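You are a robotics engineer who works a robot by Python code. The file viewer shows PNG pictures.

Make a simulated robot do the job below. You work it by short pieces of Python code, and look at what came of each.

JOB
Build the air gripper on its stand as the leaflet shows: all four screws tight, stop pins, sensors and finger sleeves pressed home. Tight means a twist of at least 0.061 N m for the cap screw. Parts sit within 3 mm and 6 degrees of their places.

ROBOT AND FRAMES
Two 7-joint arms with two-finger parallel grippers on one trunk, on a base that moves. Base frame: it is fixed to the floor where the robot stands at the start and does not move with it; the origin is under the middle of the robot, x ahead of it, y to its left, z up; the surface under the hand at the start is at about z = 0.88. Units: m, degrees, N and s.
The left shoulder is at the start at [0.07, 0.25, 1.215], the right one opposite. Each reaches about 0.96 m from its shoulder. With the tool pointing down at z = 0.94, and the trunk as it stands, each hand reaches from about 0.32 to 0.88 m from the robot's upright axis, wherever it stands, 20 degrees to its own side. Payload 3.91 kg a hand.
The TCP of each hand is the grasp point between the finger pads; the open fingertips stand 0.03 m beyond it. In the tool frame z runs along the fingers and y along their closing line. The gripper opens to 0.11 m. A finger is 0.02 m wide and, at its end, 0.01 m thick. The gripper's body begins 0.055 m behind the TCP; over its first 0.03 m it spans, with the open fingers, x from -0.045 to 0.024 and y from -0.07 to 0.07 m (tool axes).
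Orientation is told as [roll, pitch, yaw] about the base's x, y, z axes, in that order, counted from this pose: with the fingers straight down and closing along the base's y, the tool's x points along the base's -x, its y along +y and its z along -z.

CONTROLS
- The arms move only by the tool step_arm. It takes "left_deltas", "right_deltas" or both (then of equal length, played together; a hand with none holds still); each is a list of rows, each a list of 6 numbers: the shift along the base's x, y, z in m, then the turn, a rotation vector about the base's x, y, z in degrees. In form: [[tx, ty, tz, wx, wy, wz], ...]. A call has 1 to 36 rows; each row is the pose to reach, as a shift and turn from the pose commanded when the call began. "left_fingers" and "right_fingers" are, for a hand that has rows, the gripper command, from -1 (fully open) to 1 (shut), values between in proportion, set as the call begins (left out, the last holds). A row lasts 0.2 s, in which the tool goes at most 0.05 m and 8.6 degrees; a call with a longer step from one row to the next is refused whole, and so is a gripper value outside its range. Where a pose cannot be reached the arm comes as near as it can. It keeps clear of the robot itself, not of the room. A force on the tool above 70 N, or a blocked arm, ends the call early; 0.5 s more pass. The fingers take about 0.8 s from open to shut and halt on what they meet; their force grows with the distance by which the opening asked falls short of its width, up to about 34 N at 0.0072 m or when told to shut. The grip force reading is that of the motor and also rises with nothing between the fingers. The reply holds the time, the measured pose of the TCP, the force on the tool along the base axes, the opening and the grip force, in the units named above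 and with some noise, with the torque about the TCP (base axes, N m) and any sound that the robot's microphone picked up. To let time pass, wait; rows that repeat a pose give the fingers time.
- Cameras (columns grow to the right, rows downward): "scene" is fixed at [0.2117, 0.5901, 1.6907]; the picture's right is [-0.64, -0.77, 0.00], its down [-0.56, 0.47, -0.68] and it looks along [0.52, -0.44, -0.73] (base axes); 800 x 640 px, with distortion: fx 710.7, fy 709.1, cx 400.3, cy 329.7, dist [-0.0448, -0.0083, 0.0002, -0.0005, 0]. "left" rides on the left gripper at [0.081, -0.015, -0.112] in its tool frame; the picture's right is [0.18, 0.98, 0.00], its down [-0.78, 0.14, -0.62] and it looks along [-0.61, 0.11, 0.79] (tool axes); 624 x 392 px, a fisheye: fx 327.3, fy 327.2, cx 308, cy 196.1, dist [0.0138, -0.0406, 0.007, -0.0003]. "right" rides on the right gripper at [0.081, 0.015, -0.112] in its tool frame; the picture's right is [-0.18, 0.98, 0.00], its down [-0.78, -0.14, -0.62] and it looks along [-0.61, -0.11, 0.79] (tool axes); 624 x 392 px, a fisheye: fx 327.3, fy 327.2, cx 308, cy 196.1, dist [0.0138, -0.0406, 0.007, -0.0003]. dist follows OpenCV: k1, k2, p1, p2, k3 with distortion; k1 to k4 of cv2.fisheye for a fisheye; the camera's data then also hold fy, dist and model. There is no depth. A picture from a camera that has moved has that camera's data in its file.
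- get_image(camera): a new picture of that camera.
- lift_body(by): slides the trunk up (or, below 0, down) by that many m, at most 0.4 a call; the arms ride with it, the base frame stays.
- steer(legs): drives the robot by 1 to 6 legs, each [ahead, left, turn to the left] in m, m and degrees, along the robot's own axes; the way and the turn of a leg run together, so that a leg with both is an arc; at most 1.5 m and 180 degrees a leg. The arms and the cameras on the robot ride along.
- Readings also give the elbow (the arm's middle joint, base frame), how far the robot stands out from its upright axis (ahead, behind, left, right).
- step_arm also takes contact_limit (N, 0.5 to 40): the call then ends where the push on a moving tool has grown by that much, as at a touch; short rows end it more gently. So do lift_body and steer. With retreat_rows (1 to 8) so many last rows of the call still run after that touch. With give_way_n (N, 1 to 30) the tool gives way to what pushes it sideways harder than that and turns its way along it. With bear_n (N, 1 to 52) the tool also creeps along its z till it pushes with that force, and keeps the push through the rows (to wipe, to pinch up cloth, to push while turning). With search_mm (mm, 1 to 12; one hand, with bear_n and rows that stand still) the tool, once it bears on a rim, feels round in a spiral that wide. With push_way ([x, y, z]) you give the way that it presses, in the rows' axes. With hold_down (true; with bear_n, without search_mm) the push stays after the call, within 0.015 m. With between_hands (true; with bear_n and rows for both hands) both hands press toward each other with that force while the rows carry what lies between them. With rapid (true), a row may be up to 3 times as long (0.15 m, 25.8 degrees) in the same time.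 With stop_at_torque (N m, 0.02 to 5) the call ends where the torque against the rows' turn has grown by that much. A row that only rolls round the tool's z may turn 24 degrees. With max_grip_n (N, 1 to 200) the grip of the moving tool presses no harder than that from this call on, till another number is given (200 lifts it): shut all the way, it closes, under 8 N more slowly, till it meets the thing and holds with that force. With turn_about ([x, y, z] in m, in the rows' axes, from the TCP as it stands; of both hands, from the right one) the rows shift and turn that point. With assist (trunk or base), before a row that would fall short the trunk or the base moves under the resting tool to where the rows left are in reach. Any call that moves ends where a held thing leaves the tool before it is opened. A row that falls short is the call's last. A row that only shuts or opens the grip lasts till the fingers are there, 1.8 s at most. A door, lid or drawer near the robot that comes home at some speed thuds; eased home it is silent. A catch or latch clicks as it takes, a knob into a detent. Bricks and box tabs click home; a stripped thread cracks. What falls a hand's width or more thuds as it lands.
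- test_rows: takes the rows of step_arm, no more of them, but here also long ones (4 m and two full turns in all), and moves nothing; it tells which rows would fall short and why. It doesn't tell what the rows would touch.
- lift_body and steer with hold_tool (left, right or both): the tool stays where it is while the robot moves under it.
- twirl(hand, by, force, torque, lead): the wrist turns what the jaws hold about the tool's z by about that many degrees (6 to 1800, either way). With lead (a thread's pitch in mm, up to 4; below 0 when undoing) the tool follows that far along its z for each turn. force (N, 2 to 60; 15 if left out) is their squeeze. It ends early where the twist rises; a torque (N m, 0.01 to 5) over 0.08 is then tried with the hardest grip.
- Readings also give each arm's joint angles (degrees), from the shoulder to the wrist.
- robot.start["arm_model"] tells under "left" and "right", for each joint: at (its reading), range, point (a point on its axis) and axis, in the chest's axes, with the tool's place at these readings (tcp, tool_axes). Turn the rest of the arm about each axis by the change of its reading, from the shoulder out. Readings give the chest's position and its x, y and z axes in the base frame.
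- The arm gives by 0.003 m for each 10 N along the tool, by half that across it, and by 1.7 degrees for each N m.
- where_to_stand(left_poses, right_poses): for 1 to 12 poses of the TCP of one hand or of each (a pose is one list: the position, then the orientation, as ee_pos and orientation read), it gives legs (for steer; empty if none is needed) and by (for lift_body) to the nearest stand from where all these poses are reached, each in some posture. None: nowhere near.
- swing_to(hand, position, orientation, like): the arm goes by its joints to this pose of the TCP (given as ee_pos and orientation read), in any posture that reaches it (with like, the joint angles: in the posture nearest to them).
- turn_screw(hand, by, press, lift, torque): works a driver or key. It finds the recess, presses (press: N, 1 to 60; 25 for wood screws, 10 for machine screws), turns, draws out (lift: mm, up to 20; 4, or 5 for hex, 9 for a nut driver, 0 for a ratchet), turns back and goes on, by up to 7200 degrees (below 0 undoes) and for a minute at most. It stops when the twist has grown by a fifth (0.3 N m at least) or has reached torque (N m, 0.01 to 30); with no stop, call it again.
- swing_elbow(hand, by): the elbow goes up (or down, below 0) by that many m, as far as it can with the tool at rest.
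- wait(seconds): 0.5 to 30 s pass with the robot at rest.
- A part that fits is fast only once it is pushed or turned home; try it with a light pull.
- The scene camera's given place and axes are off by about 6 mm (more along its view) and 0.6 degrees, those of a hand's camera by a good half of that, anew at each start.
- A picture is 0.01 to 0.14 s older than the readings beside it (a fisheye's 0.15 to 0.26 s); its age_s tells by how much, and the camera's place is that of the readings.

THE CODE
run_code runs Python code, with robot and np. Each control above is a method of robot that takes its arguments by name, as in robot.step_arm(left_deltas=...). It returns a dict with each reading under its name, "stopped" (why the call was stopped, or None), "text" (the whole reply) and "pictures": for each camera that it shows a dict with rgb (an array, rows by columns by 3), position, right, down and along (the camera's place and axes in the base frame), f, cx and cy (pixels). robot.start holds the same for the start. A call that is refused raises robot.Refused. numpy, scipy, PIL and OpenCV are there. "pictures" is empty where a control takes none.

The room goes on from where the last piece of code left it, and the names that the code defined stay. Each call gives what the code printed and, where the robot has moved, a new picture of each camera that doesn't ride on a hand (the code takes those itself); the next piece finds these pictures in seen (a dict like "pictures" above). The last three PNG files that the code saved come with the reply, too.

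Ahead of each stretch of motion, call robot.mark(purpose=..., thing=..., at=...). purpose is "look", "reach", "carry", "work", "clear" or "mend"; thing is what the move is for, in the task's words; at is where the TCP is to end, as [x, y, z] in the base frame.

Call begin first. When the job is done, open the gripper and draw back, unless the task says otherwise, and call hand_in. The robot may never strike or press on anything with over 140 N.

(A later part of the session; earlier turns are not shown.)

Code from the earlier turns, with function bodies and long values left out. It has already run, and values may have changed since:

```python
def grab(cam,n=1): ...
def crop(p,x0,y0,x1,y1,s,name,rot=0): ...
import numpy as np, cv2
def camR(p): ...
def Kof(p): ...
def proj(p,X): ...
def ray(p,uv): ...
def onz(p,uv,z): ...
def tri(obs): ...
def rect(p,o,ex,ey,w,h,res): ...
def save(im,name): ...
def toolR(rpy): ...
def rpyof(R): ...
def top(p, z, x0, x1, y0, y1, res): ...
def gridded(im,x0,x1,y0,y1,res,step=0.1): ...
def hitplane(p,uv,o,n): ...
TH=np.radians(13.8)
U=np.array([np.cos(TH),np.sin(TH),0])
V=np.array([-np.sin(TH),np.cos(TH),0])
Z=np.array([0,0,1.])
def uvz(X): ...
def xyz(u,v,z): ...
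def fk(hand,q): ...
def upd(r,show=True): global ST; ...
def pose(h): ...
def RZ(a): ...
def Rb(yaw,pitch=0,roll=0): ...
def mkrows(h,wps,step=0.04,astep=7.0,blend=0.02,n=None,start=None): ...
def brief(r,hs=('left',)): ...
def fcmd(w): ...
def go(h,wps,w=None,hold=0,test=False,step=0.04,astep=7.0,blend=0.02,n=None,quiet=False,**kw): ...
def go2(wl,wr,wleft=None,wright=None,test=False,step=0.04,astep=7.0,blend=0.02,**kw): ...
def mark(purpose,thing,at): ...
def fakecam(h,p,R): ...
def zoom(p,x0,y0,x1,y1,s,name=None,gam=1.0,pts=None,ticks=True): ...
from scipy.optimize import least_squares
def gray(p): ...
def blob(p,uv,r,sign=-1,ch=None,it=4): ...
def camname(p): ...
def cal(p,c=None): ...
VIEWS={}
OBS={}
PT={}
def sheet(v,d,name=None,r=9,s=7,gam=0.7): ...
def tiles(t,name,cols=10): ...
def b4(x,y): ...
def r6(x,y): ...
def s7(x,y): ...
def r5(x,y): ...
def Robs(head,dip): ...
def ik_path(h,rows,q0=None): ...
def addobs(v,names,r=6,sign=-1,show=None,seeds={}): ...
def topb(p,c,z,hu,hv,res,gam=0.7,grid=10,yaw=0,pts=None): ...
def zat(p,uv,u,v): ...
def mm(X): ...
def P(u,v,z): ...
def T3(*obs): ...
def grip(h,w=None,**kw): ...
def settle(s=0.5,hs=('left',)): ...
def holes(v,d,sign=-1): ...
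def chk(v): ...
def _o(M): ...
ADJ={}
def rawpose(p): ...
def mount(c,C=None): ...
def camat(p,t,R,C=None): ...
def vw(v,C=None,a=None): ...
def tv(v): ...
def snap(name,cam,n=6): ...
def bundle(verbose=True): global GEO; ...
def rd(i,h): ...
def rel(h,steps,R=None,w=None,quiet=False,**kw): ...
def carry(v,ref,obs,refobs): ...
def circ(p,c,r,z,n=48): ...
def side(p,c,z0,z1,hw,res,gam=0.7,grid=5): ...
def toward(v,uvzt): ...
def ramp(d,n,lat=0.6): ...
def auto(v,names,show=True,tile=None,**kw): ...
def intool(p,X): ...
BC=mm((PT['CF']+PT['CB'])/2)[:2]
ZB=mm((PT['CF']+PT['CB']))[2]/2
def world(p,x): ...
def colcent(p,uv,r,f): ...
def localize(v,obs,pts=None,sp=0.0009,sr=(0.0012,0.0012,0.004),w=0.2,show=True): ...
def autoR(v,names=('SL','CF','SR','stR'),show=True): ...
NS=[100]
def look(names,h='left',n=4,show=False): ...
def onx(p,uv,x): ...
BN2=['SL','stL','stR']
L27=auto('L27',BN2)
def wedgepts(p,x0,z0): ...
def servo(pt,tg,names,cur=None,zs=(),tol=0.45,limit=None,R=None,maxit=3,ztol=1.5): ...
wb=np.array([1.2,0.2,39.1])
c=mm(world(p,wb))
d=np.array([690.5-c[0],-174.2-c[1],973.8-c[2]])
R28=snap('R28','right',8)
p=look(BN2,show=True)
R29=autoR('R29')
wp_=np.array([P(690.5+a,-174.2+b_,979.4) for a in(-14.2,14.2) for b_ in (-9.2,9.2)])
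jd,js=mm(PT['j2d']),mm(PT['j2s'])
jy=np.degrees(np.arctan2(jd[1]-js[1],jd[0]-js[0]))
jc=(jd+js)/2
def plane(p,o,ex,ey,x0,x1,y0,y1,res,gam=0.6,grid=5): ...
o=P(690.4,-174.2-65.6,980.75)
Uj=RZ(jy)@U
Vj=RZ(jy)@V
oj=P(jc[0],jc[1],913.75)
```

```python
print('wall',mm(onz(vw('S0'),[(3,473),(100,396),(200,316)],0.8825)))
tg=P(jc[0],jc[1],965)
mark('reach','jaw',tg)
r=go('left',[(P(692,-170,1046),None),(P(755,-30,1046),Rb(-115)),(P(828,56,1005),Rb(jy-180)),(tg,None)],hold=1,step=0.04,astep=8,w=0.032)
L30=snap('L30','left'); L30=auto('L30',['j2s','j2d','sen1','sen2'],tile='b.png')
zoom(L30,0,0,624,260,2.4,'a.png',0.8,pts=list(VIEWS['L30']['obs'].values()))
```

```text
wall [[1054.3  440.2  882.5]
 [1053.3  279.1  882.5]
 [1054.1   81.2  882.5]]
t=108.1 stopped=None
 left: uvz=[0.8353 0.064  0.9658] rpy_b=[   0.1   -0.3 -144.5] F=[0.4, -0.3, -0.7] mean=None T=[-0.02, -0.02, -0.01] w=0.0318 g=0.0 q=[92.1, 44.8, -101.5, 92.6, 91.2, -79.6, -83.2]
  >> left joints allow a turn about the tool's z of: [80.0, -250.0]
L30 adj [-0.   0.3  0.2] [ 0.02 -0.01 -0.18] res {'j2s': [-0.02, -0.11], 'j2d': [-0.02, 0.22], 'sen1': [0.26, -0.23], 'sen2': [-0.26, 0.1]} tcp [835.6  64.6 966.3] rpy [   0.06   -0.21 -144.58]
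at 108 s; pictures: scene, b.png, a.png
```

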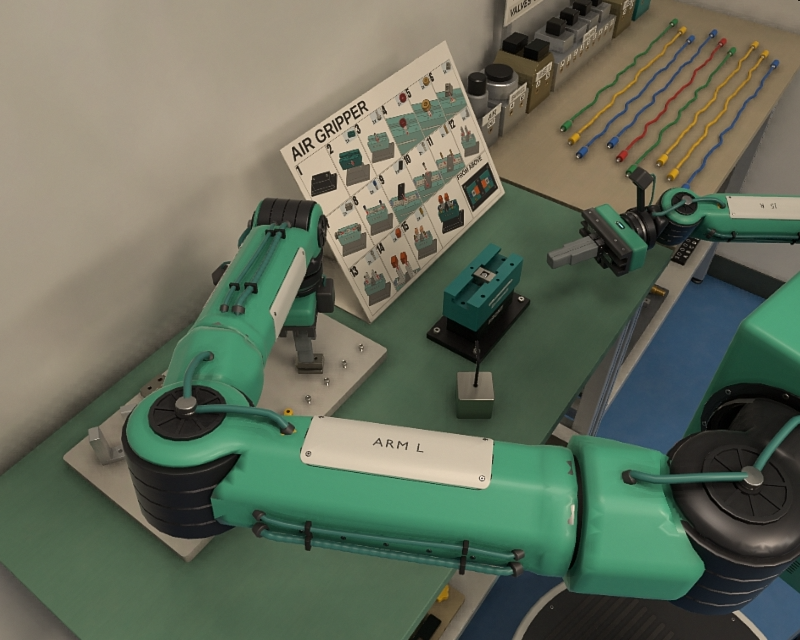

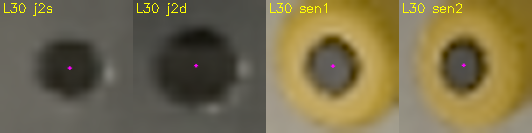

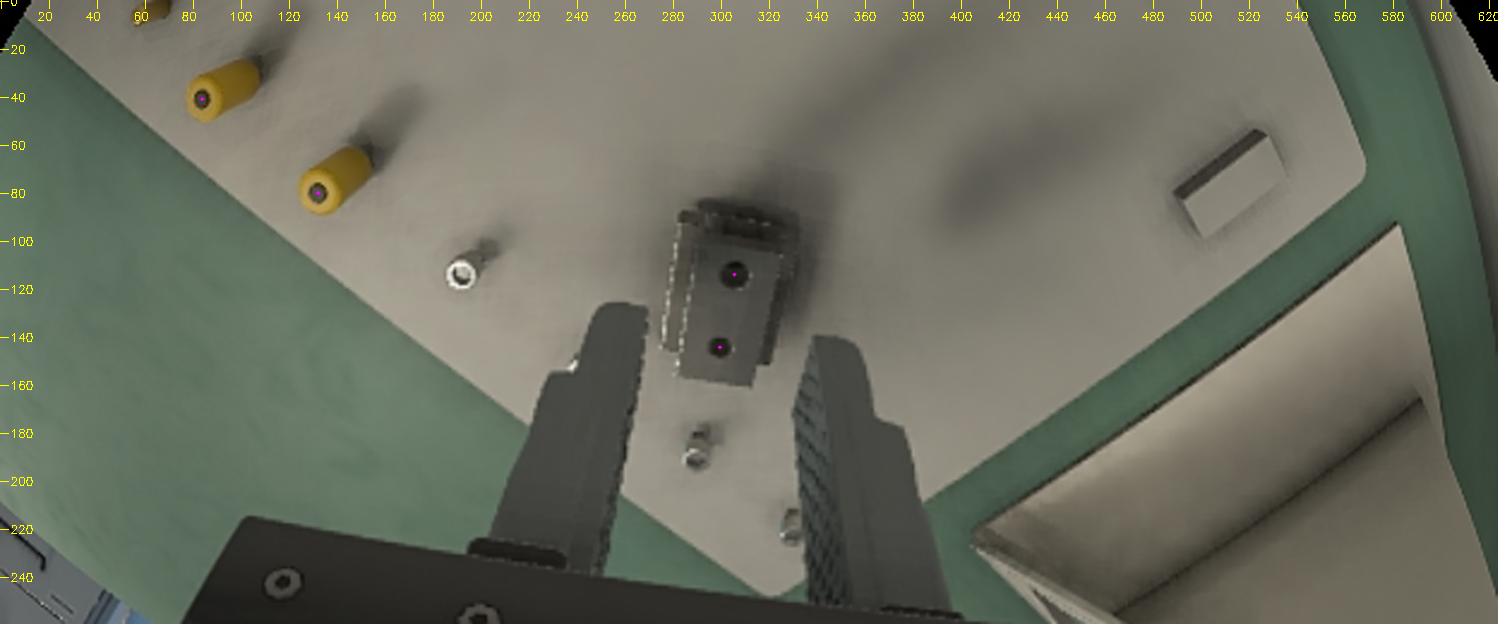

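```python
for n,uv in VIEWS['L30']['obs'].items(): OBS[n]['L30']=uv
bundle(2)
def idealbody():
    global BC,ZB,BYAW
    SL,SR,CF,CB=[uvz(PT[n])*1000 for n in ('SL','SR','CF','CB')]
    BYAW=np.degrees(-np.arctan2(SL[0]-SR[0],SL[1]-SR[1]))*0.75+np.degrees(np.arctan2(CB[1]-CF[1],CB[0]-CF[0]))*0.25
    ZB=(SL[2]+SR[2]+CF[2]+CB[2])/4
    BC=np.array([((SL[0]+SR[0]+CF[0])/3+CB[0])/2,(SL[1]+SR[1]+CF[1]+CB[1])/4])
    print('body',BC.round(2),round(ZB,2),round(BYAW,2),'sens',(SL[1]-SR[1])/2,'cov',(CB[0]-CF[0])/2,mm(PT['stR']))
def B(a,b,z=0):
    "body coordinates (mm) to bench mm"
    t=np.radians(BYAW); return np.array([BC[0]+a*np.cos(t)-b*np.sin(t),BC[1]+a*np.sin(t)+b*np.cos(t),ZB+z])
idealbody()
PT['stL']=P(*B(0,58.35,-14.3)); PT['stR']=P(*B(0,-58.35,-14.3))
jd,js=mm(PT['j2d']),mm(PT['j2s']); jc=(jd+js)/2; print(jd,js,mm(PT['sen1']),mm(PT['sen2']))
L30=vw('L30'); JN=['j2s','j2d','sen1','sen2']
p=servo(np.array([0,0,27.5]),jc[:2],JN,L30,zs=(jc[2],),R=Rb(jy-180),tol=0.9,ztol=0.5,maxit=2)
print(intool(p,PT['j2d']),intool(p,PT['j2s']))
```

```text
left [-0.36  3.8   3.03] [ 0.399 -0.06   0.301] sd [0.4  0.28 0.6 ] [0.102 0.085 0.055]
right [ 1.26 -0.66  2.99] [ 0.208  0.007 -0.138] sd [0.44 0.32 0.64] [0.112 0.093 0.067]
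scene [  6.33  -0.31 -11.77] [ 0.197 -0.133 -0.159] sd [2.12 2.86 1.66] [0.156 0.115 0.068]
geo [ 9.63 29.61  0.35]
L2 10 rms 0.08 [ 0.4 -0.3  0.2] [ 0.01 -0.01  0.01] []
S0 10 rms 0.05   []
R1 13 rms 0.15 [-0.4  0.2  0.2] [-0.01  0.02  0.01] []
L3 6 rms 0.06 [-0.2  1.1 -0. ] [ 0.   -0.02  0.02] []
L10 4 rms 0.05 [-0.  -0.7 -0.7] [-0.01 -0.   -0.02] []
L30 4 rms 0.09 [0.1 0.3 0.3] [-0.   -0.01 -0.04] []
L6 2 rms 0.05 [ 0.1 -0.5  0.5] [-0.01  0.01  0.01] []
S1 4 rms 0.06   []
R0 5 rms 0.25 [0.8 0.2 0.1] [-0.   -0.02  0.01] []
L1 5 rms 0.21 [ 0.  -0.4  0.2] [-0.02 -0.01 -0.02] []
R3 5 rms 0.24 [-0.1 -0.4 -0.4] [-0.01  0.02 -0.01] []
L9 4 rms 0.05 [-0.1  1.   0.1] [0.01 0.01 0.05] []
R10 7 rms 0.05 [ 0.1  0.2 -0.7] [ 0.    0.02 -0.01] []
L12 5 rms 0.08 [-0.4 -0.6  0.2] [-0.01 -0.   -0.  ] []
S10 4 rms 0.04   []
tips 12 rms 0.31   []
body [ 690.45 -174.15] 980.81 -0.13 sens 41.94381694556952 cov 22.46745686513333 [ 690.6 -232.4  966.5]
[843.4  69.4 913.6] [827.9  58.5 913.7] [794.6 154.3 917.2] [794.5 194.2 917.2]
 step [  0.   -0.5 -25.2] -> [836.3  64.2 914. ] [  -0.06    0.2  -144.97] F [0.1, 0.1, 0.8] 
[ 8.77 -0.23 27.95] [-10.17  -0.14  27.79]
at 110 s; pictures: scene
```

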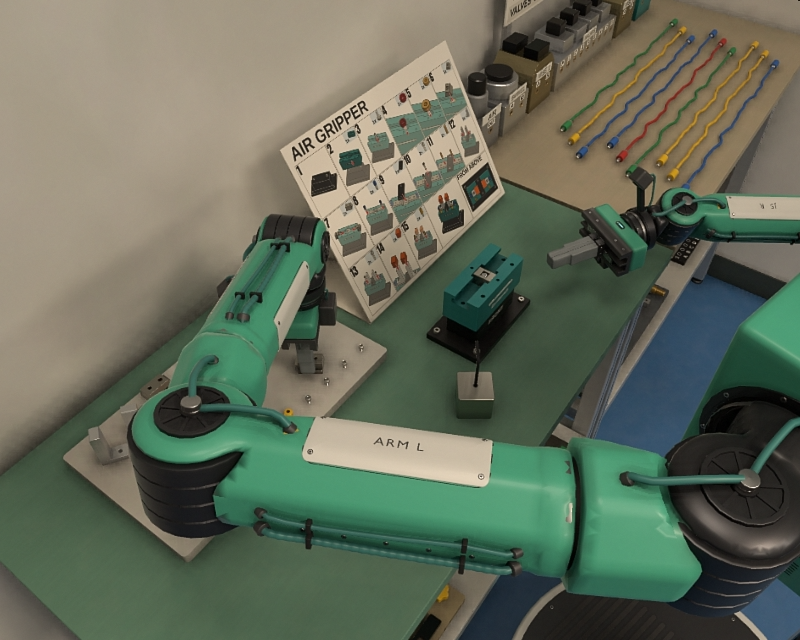

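```python
r=grip('left',max_grip_n=200)
pg=look(JN,show=True); a=zoom(pg,250,100,350,200,7,None,0.7)
assert 0.017<r['left_width']<0.021
tg=P(*B(0,-91.5,4.9+27.85))
mark('carry','jaw',tg)
r=go('left',[(P(836,64,985),None),(P(765,-10,1062),Rb(-120)),(P(692,-200,1062),Rb(-89.95)),(P(690.3,-272,1060),None),(P(690.3,-268,1025),None),(tg,None)],hold=1,step=0.04)
L31=snap('L31','left'); R31=snap('R31','right',10)
save(np.hstack([a,zoom(L31,250,100,350,200,7,None,0.7)]),'c.png')
zoom(L31,200,0,420,230,5,'a.png',0.7); zoom(R31,340,50,480,170,9,'b.png',0.55)
```

```text
t=110.7 stopped=None
 left: uvz=[0.836  0.0638 0.9418] rpy_b=[   0.     0.1 -145. ] F=[0.1, 0.2, -0.1] mean=[0.4, -0.02, -0.04] T=[0.02, 0.01, -0.01] w=0.019 g=33.7 q=[91.6, 44.2, -104.0, 92.2, 90.4, -76.9, -83.4]
  >> left joints allow a turn about the tool's z of: [80.0, -250.0]
L111 adj [-0.3  0.   0.1] [-0.    0.    0.02] res {'j2s': [0.13, 0.15], 'j2d': [-0.18, -0.14], 'sen1': [0.1, 0.08], 'sen2': [-0.05, -0.09]} tcp [836.2  64.4 941.5] rpy [  -0.1     0.18 -144.9 ]
t=114.9 stopped=None
 left: uvz=[ 0.6912 -0.2656  1.0129] rpy_b=[ -0.    0.1 -89.9] F=[0.3, 0.6, -2.3] mean=None T=[-0.02, -0.04, 0.03] w=0.019 g=34.1 q=[97.8, 4.4, -101.0, 83.5, 98.9, -80.7, 1.5]
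  >> left joints allow a turn about the tool's z of: [170.0, -200.0]
at 115 s; pictures: scene, c.png, a.png, b.png
```

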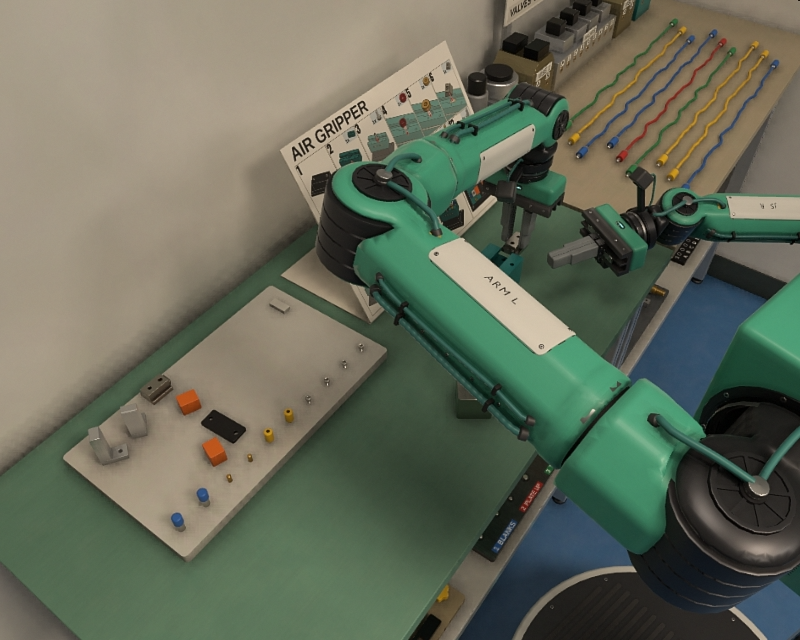

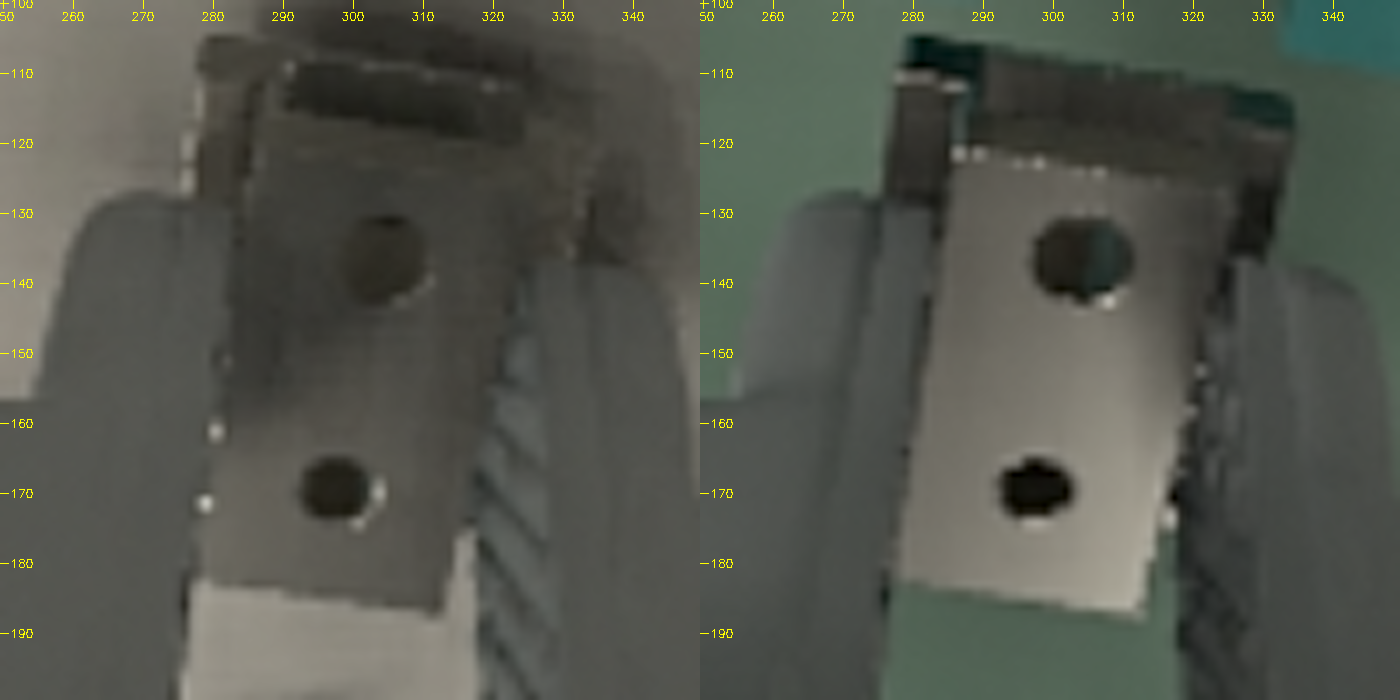

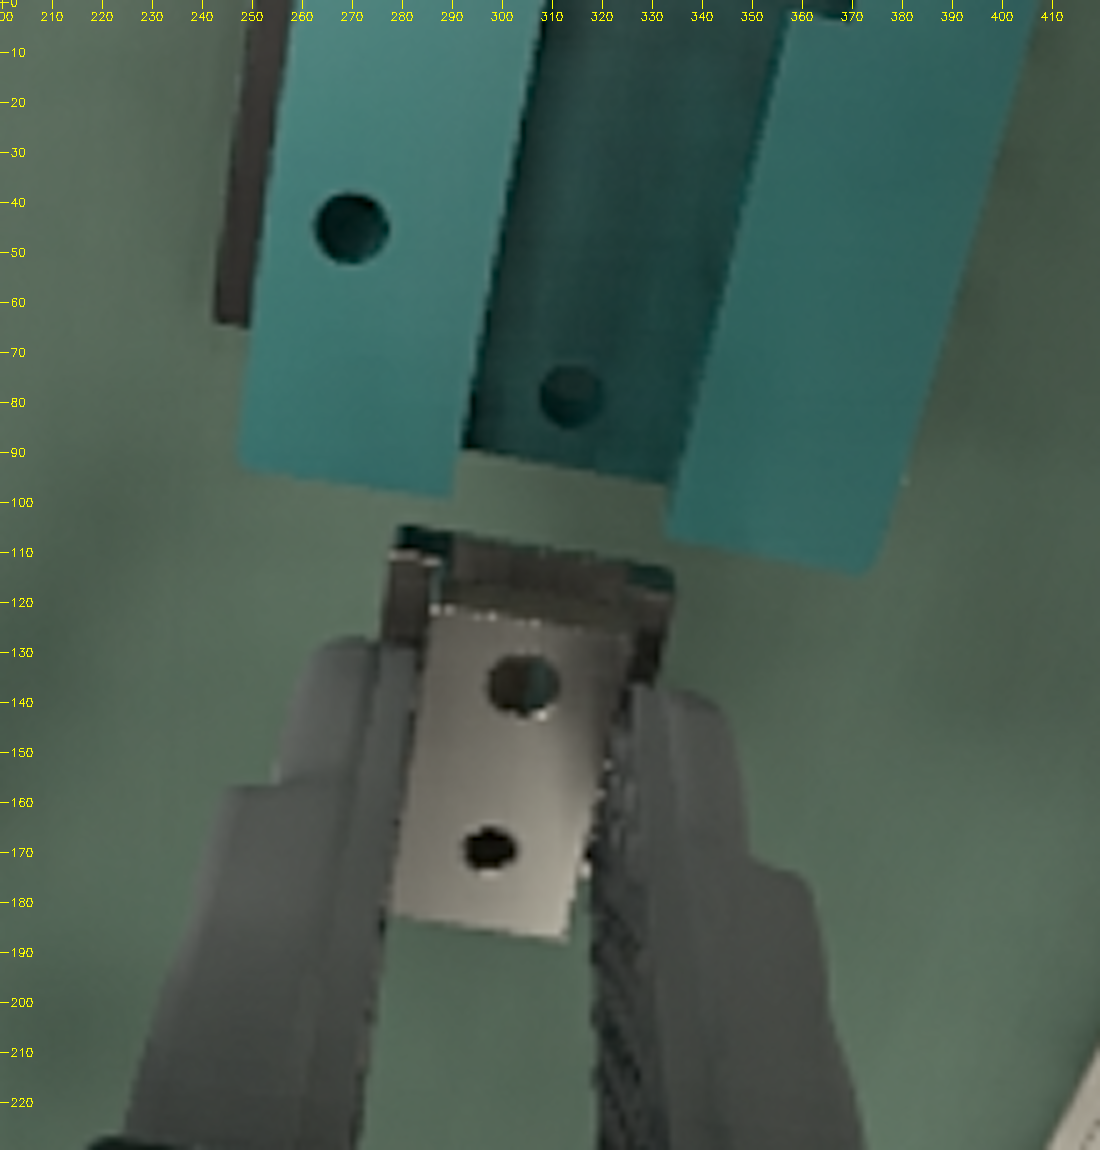

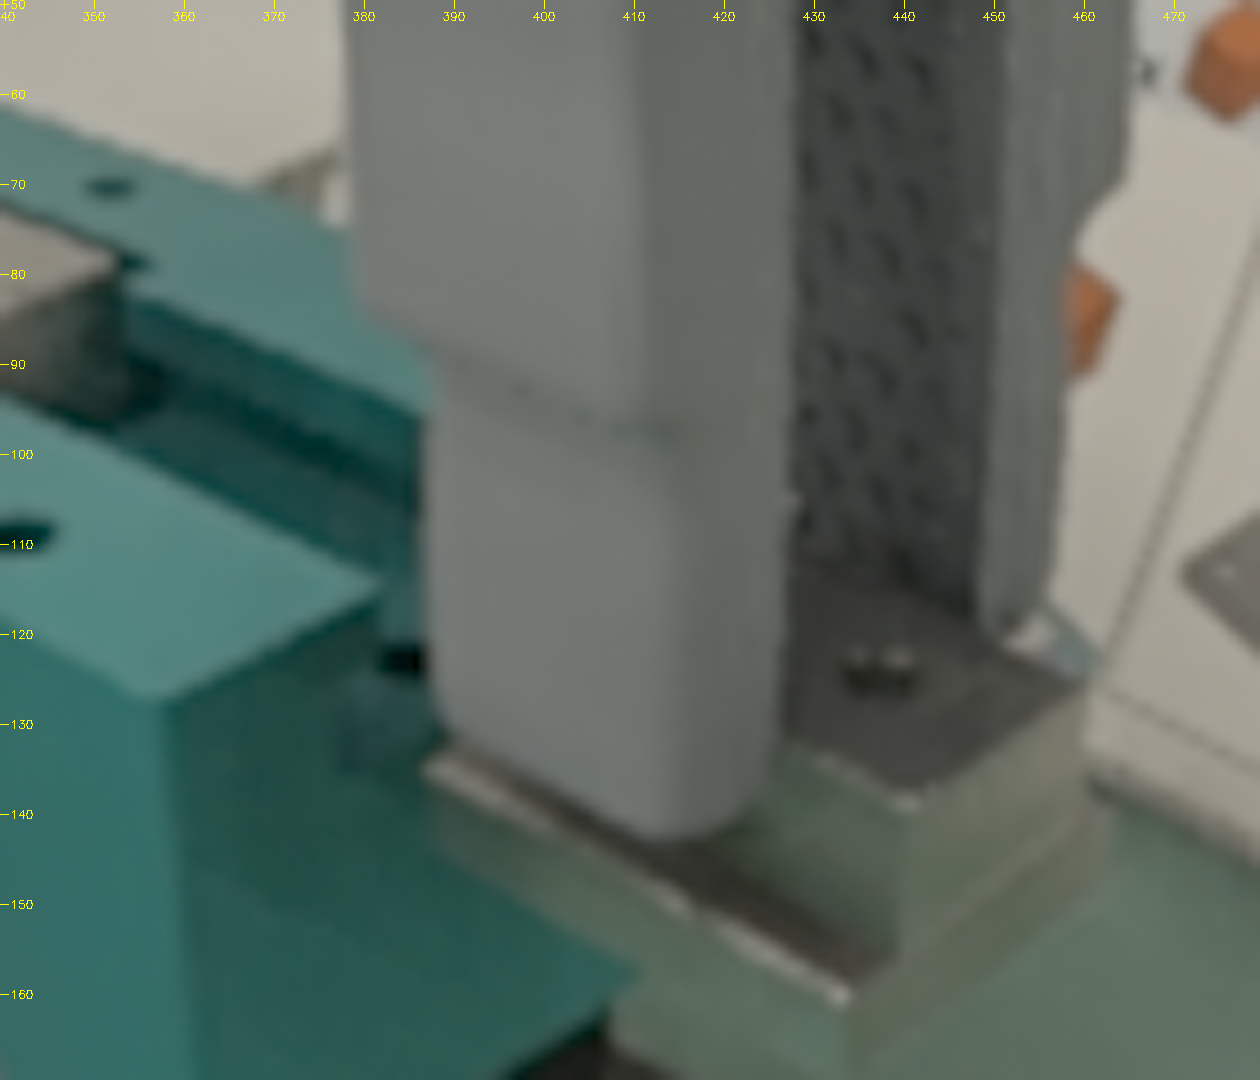

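```python
def fuse(v,lobs,pR,robs,w=0.35,show=True):
    """hand pose of view v from its landmarks and from tool points (mm) seen in pR"""
    X=np.array([PT[n] for n in lobs]); uv=np.array(list(lobs.values()))
    Y=np.array([a for a,_ in robs])/1000; ru=np.array([b_ for _,b_ in robs])
    def f(a,split=False):
        q=vw(v,None,a); t,R=q['T']; e1=proj(q,X)-uv; e2=proj(pR,t+Y@R.T)-ru
        if split: return e1,e2
        return np.r_[e1.ravel()/0.2,e2.ravel()/w,a[:3]/0.0012,a[3:]/np.array([0.0012,0.0012,0.004])]
    s=least_squares(f,np.zeros(6),x_scale=0.001,loss='soft_l1',f_scale=2); ADJ[v]=s.x; q=vw(v)
    if show: print(v,'fused adj',mm(s.x[:3]),'tcp',mm(q['T'][0]),'rpy',rpyof(RZ(-np.degrees(TH))@q['T'][1]).round(2),[e.round(1).tolist() for e in f(s.x,True)])
    return q
def tobody(x):
    d=np.asarray(x,float)-[BC[0],BC[1],ZB]; t=np.radians(BYAW); return np.array([d[0]*np.cos(t)+d[1]*np.sin(t),-d[0]*np.sin(t)+d[1]*np.cos(t),d[2]]).round(2)
L31=auto('L31',['SR','stR']); R31=autoR('R31',('SL','CF','SR','CB'))
hd_=onz(tv('L31'),blob(L31,(304.3,136.5),9),0.02785)*1000; hs_=onz(tv('L31'),blob(L31,(297.3,169.3),7.5),0.02785)*1000; print(hd_,hs_)
jm=(hd_+hs_)/2
print([ (onz(tv('L31'),uv,0.02785)*1000-jm).round(1) for uv in ((277.5,182.7),(312.8,187.8),(285.5,121.3),(325.5,127))])
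ro=[(jm+[-19.4,-9.5,0],(441,138.9)),(jm+[-19.4,9.5,0],(461,126)),(hs_,(437.3,124.3)),(jm+[-19.4,-14.2,11.7],(433.3,160.5)),(jm+[16,-14.2,11.7],(386.3,134.8))]
X,e=tri([(L31,(297.3,169.3)),(R31,(437.3,124.3))]); print('hole tri',tobody(mm(X)),intool(L31,X),e)
print('L only',tobody(mm(world(L31,jm))))
L31=fuse('L31',VIEWS['L31']['obs'],R31,ro); print('fused',tobody(mm(world(L31,jm))),tobody(mm(world(L31,jm+[16,0,18.4]))))
slot=np.array([P(*B(a,-65.6,z)) for a,z in ((-10,0),(-10,-6.2),(-14.85,-6.2),(-14.85,-14.1),(-29.8,0))])
zoom(R31,340,90,480,180,9,'b.png',0.5,pts=np.vstack([proj(R31,slot),proj(R31,np.array([world(L31,a) for a,_ in ro]+[world(L31,jm+[16,-14.2,18.4]),world(L31,jm+[-19.4,-14.2,18.4]),world(L31,jm+[-19.4,14.2,18.4])]))]))
```

```text
L31 adj [-0.5  0.7 -0.7] [0.01 0.   0.18] res {'SR': [-0.03, 0.13], 'stR': [0.03, -0.17]} tcp [ 690.2 -264.5 1011.6] rpy [ -0.03   0.18 -89.56]
R31 adj [-1.3  0.1 -0.8] [-0.01 -0.   -0.07] res {'SL': [0.09, 0.07], 'CF': [-0.08, 0.05], 'SR': [-0.19, 0.04], 'CB': [0.21, -0.14]} tcp [ 605.9 -274.8  991.2] rpy [  -0.94   84.07 -123.78]
[ 8.7686  0.2068 27.85  ] [-10.2475   0.0694  27.85  ]
[array([-19.6,  -8.9,   0. ]), array([-19.5,   9.8,   0. ]), array([15.8, -9.8,  0. ]), array([16.2,  8.9,  0. ])]
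hole tri [   0.17 -100.25    3.59] [-9.96  0.16 27.14] [array([0.3, 0.4]), array([-0.4,  0.2])]
L only [  0.05 -91.05   2.99]
L31 fused adj [-0.6  0.8 -0. ] tcp [ 690.1 -264.4 1012.2] rpy [ -0.05   0.18 -89.63] [[[0.1, 0.3], [-0.0, -0.2]], [[-0.2, 0.3], [-0.1, -0.7], [-0.4, 0.5], [0.4, 0.2], [1.1, -0.6]]]
fused [ -0.05 -90.85   3.59] [ -0.19 -74.85 -14.81]
at 115 s; pictures: b.png
```

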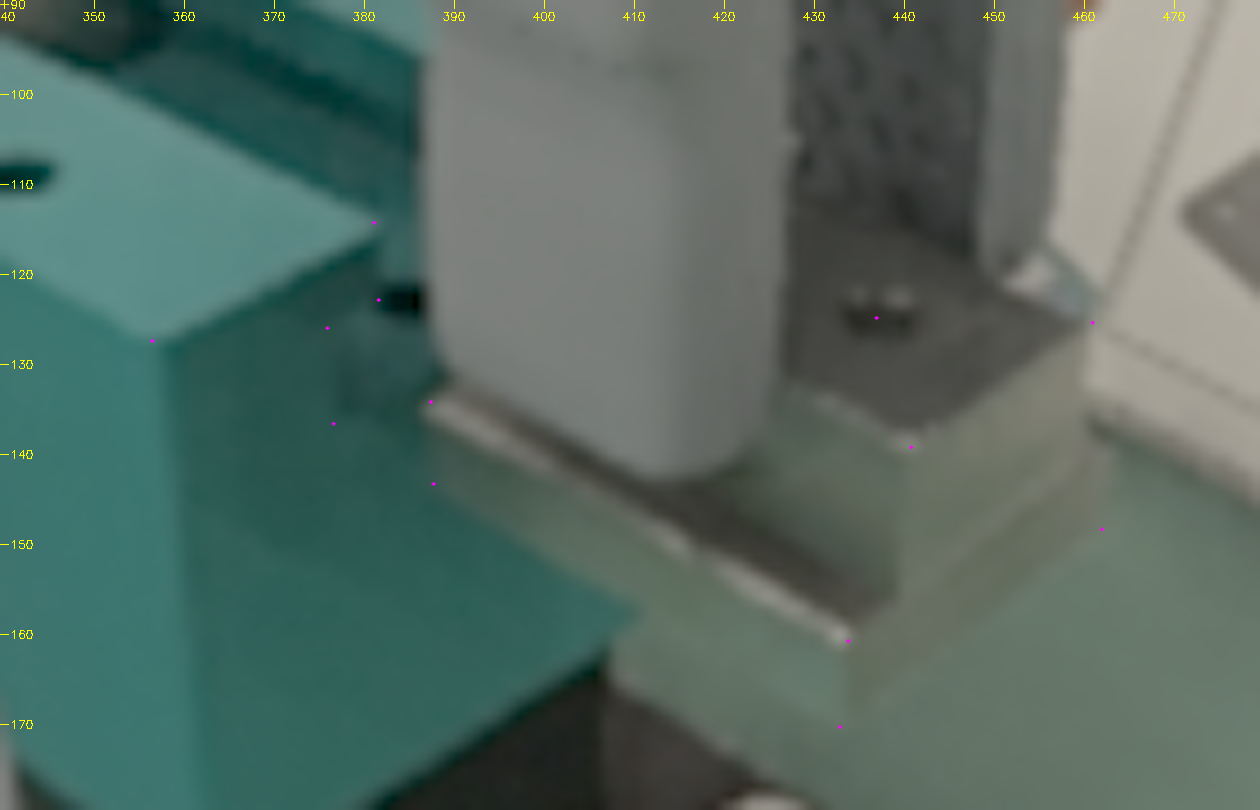

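```python
def track(pa,uv,pb,guess,h=4,rad=3):
    ga,gb=gray(pa),gray(pb); s=8
    tpl=cv2.getRectSubPix(ga,(2*h+1,2*h+1),tuple(map(float,uv))); win=cv2.getRectSubPix(gb,(2*h+1+2*rad,2*h+1+2*rad),tuple(map(float,guess)))
    m=cv2.matchTemplate(cv2.resize(win,None,fx=s,fy=s,interpolation=cv2.INTER_CUBIC),cv2.resize(tpl,None,fx=s,fy=s,interpolation=cv2.INTER_CUBIC),cv2.TM_CCOEFF_NORMED)
    _,sc,_,loc=cv2.minMaxLoc(m); return np.asarray(guess)+np.array(loc)/s-rad,sc
def lookF(lnames,rref,robs,rnames=('SL','CF','SR','CB')):
    p=look(lnames); v=f'L{NS[0]}'; vr=f'R{NS[0]}'; snap(vr,'right',8); q=autoR(vr,rnames,show=False); o=[]
    for a,uv in robs:
        g=proj(q,world(p,a)); u2,sc=track(rref,uv,q,g)
        if sc>0.85: o.append((a,u2))
    return fuse(v,VIEWS[v]['obs'],q,o),q
mark('carry','jaw',P(*B(0,-30,32.7)))
r=rel('left',[(0.15,2,1.3),(0.15,4.5,1.3),(0.15,6,1.3),(0.15,6,1.3)],R=RZ(-0.4)@pose('left')[1],contact_limit=4)
p,q=lookF(['SR','stR'],R31,ro[:4]); print(tobody(mm(world(p,jm))),tobody(mm(world(p,jm+[16,0,18.4]))))
zoom(p,250,60,370,200,7,'a.png',0.7); zoom(q,340,90,480,180,9,'b.png',0.5)
```

```text
t=115.8 stopped=None
 left: uvz=[ 0.6905 -0.2586  1.013 ] rpy_b=[  0.    0.2 -90.3] F=[-0.5, -0.2, -1.5] mean=None T=[0.04, 0.0, 0.03] w=0.019 g=34.2 q=[97.9, 5.3, -100.9, 84.5, 98.9, -80.8, 1.2]
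  >> left joints allow a turn about the tool's z of: [170.0, -200.0]
L112 fused adj [-0.  -0.6  0.8] tcp [ 690.4 -259.  1013.7] rpy [ -0.13   0.22 -90.05] [[[0.1, 0.2], [-0.2, -0.3]], [[-0.2, 0.1], [-0.4, 0.6], [0.4, -0.3]]]
[  0.14 -85.45   4.99] [  0.1  -69.35 -13.31]
at 116 s; pictures: scene, a.png, b.png
```

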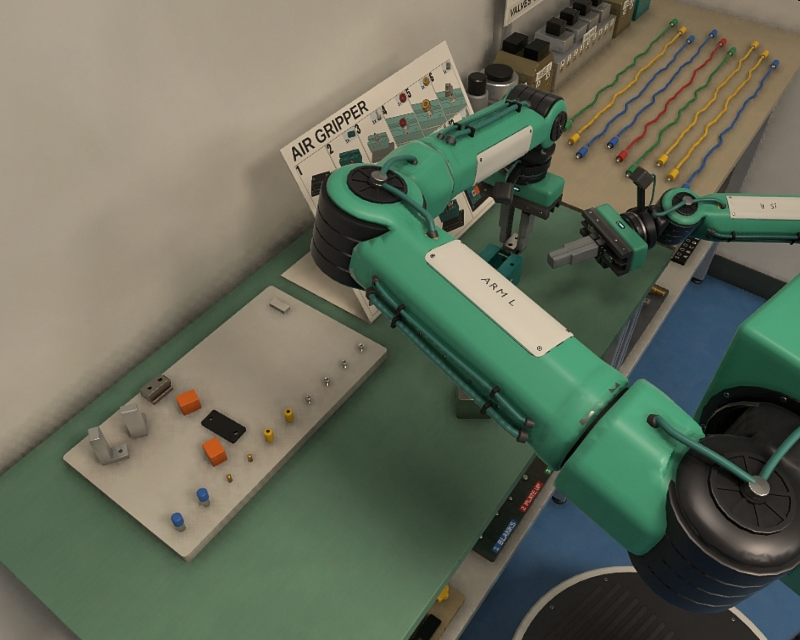

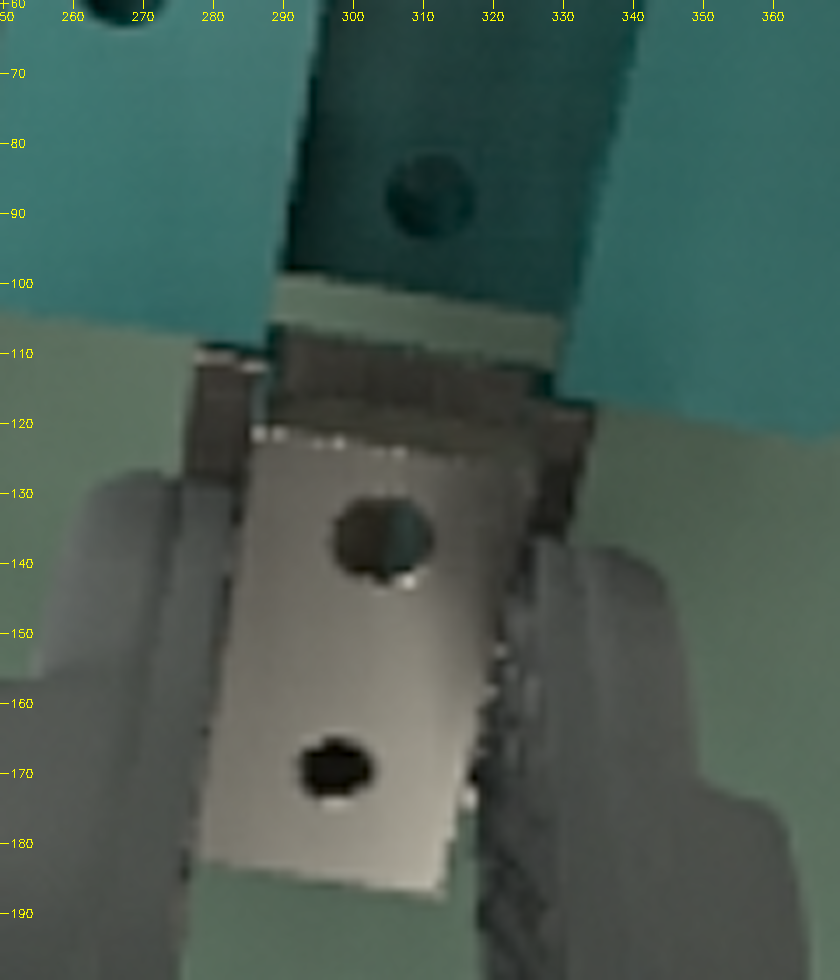

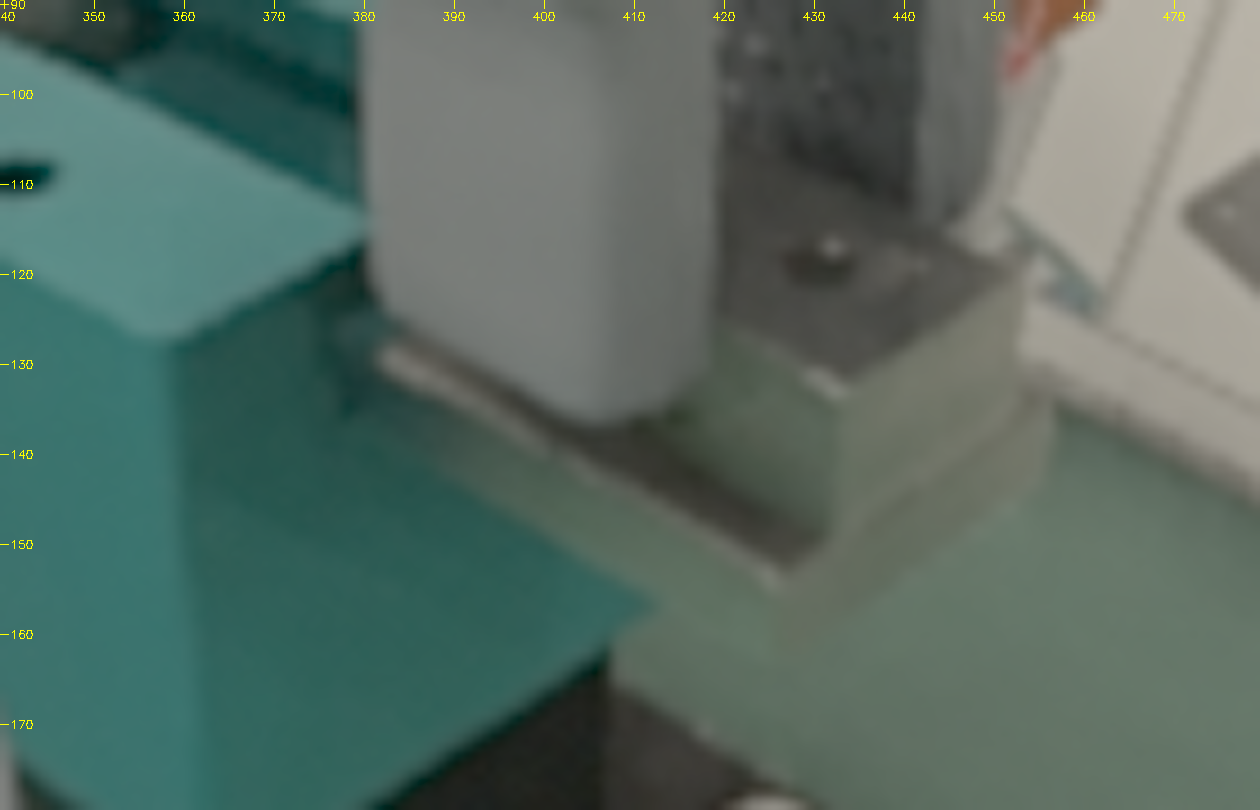

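```python
r=rel('left',[(0,s,-0.1) for s in (1.5,3,4.5,6,8,11,15,20,25,30,35,40,44,48,51,53,54.5,56,57)],contact_limit=5)
p=look(['SR','CF','CB','SL'],show=True); print(tobody(mm(world(p,jm))),tobody(mm(world(p,jm+[16,0,18.4]))))
R32=snap('R32','right',8)
zoom(p,220,20,400,220,5,'a.png',0.7); zoom(R32,300,50,440,150,9,'b.png',0.5)
```

```text
t=117.2 stopped=stopped in row 5 (left hand): the force on the tool changed by as much as was asked; the commanded pose now lies on the row's line, as far along as the tool got
 left: uvz=[ 0.6896 -0.2568  1.0149] rpy_b=[ -0.2  -0.2 -90.3] F=[0.7, -2.7, -0.1] mean=None T=[-0.12, 0.02, 0.02] w=0.019 g=33.6 q=[97.9, 6.0, -100.6, 85.5, 98.7, -80.6, 1.5]
  >> left joints allow a turn about the tool's z of: [170.0, -200.0]
  >> stopped in row 5 (left hand): the force on the tool changed by as much as was asked; the commanded pose now lies on the row's line, as far along as the tool got
L113 adj [-0.5  0.3 -0.1] [0.   0.   0.01] res {'SR': [-0.01, -0.01]} tcp [ 689.4 -255.6 1014.1] rpy [ -0.2   -0.23 -90.19]
[ -0.87 -82.36   5.49] [ -0.91 -66.46 -13.01]
at 117 s; pictures: scene, a.png, b.png
```

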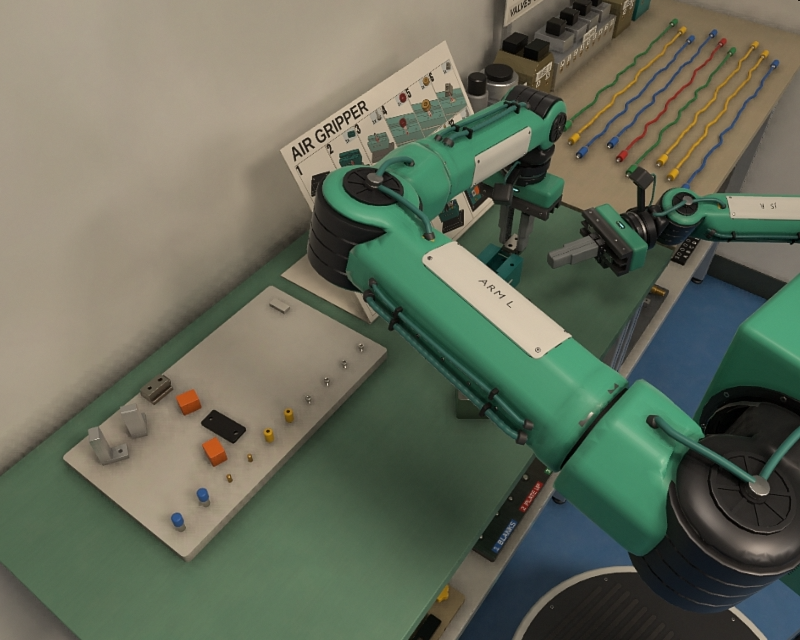

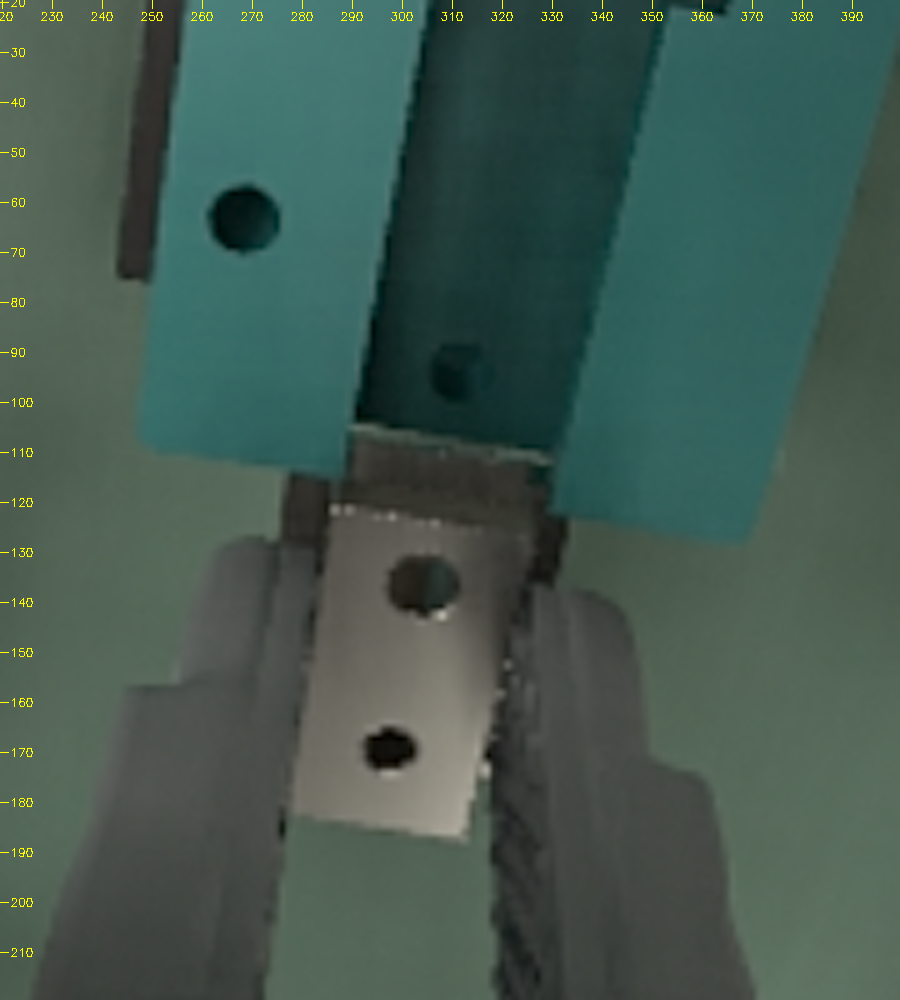

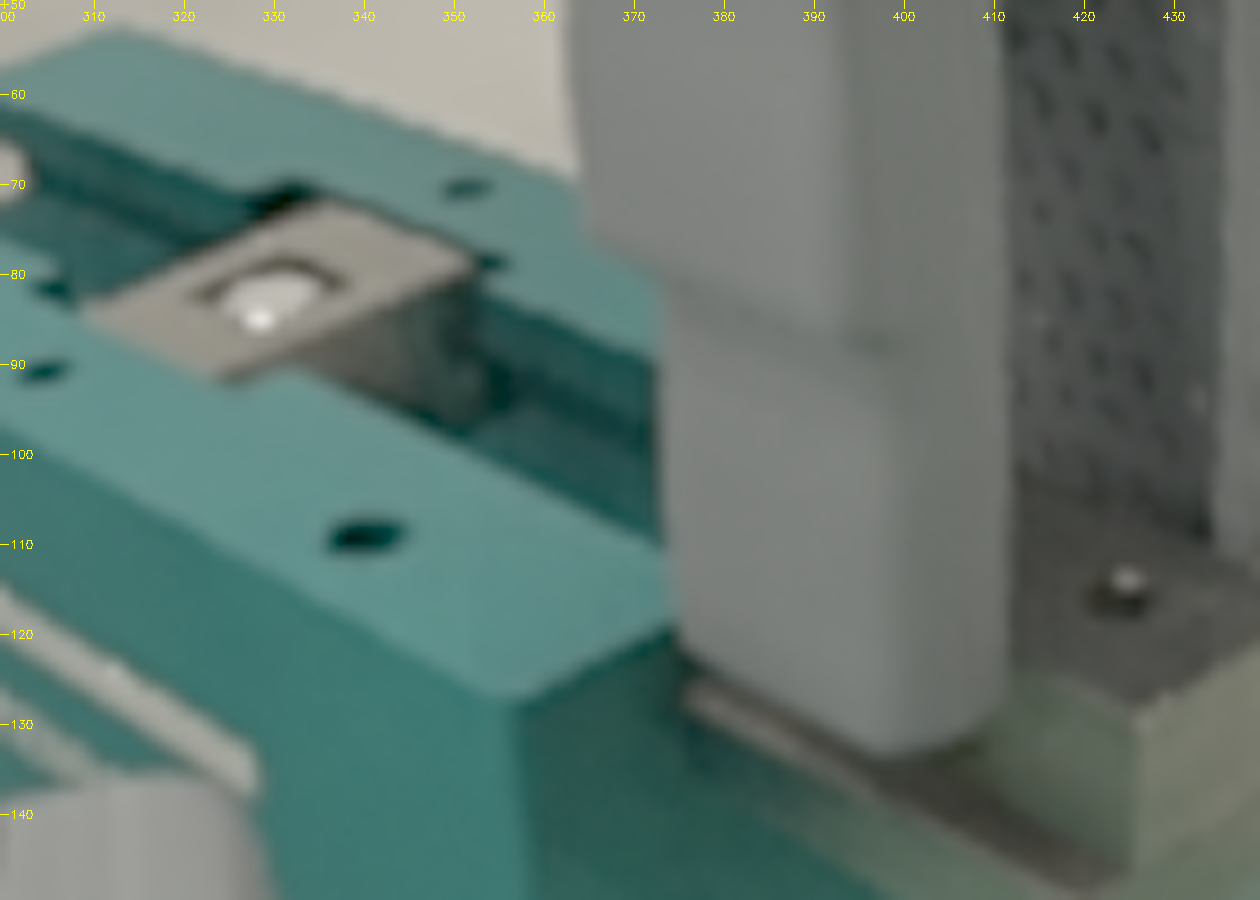

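```python
p,q=lookF(['SR','stR'],R31,ro[:4]); c=tobody(mm(world(p,jm+[16,0,18.4]))); print(c)
d=np.array([-c[0]+0.15,0,-13.6-c[2]])
r=rel('left',[(d[0],-0.3,d[2]),(d[0],0,d[2]),(d[0],0.6,d[2]),(d[0],1.5,d[2]),(d[0],3,d[2]),(d[0],4,d[2]),(d[0],4,d[2])],contact_limit=5)
p,q=lookF(['SR','stR'],R31,ro[:4]); c=tobody(mm(world(p,jm+[16,0,18.4]))); print(c)
```

```text
L114 fused adj [-0.   0.7 -0.2] tcp [ 689.8 -255.2 1014. ] rpy [ -0.2   -0.19 -89.66] [[[-0.3, 0.5], [1.1, -0.3]], [[-1.0, 0.2], [0.7, -1.4], [0.2, 0.7], [0.5, -0.2]]]
[ -0.61 -65.96 -13.11]
t=118.9 stopped=None
 left: uvz=[ 0.6901 -0.2521  1.0124] rpy_b=[ -0.1  -0.1 -90.3] F=[0.2, -0.2, -0.3] mean=None T=[-0.01, 0.0, 0.02] w=0.019 g=34.0 q=[97.8, 6.4, -100.7, 85.8, 98.5, -80.7, 1.4]
  >> left joints allow a turn about the tool's z of: [170.0, -200.0]
L115 fused adj [ 1.1  1.2 -0.2] tcp [ 691.3 -250.9 1012.4] rpy [ -0.17  -0.01 -88.5 ] [[[-0.3, 1.7], [1.0, -0.5]], [[0.1, -0.1], [0.6, -0.0]]]
[  0.58 -61.45 -14.71]
at 119 s; pictures: scene
```

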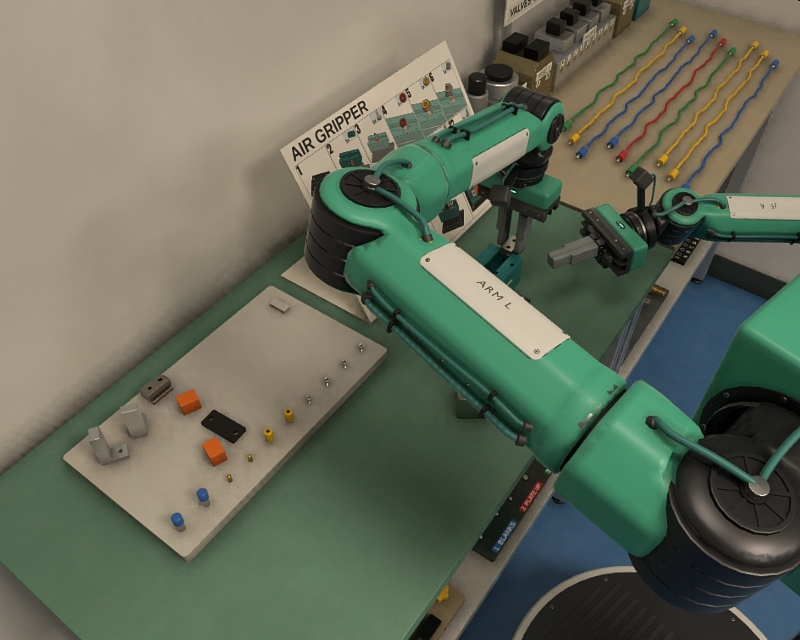

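```python
r=rel('left',[(0.1+s*0.0023,s,0.3) for s in (2,4,7,11,16,21,26,31,36,40,43,45,47,48.5,50,51)],contact_limit=6)
p=look(['SR','CF','CB','SL'],show=True); print(tobody(mm(world(p,jm))),tobody(mm(world(p,jm+[16,0,18.4]))))
R32=snap('R32','right',8)
zoom(p,220,20,400,220,5,'a.png',0.7); zoom(R32,300,50,440,150,9,'b.png',0.5)
```

```text
t=122.3 stopped=None
 left: uvz=[ 0.6913 -0.2014  1.0135] rpy_b=[ -0.1  -0.2 -90.3] F=[1.3, -2.1, 0.1] mean=None T=[-0.03, -0.05, -0.01] w=0.019 g=34.1 q=[98.1, 13.7, -100.7, 93.8, 97.3, -80.5, 2.3]
  >> left joints allow a turn about the tool's z of: [170.0, -170.0]
L116 adj [ 1.2 -1.7  0.5] [-0.03  0.    2.79] res {'SR': [0.65, 9.24], 'CF': [-0.03, -5.17], 'CB': [-0.37, 0.07]} tcp [ 692.4 -204.  1013.3] rpy [ -0.05  -0.13 -87.39]
[  2.22 -30.65   4.59] [  1.38 -14.75 -13.81]
at 122 s; pictures: scene, a.png, b.png
```

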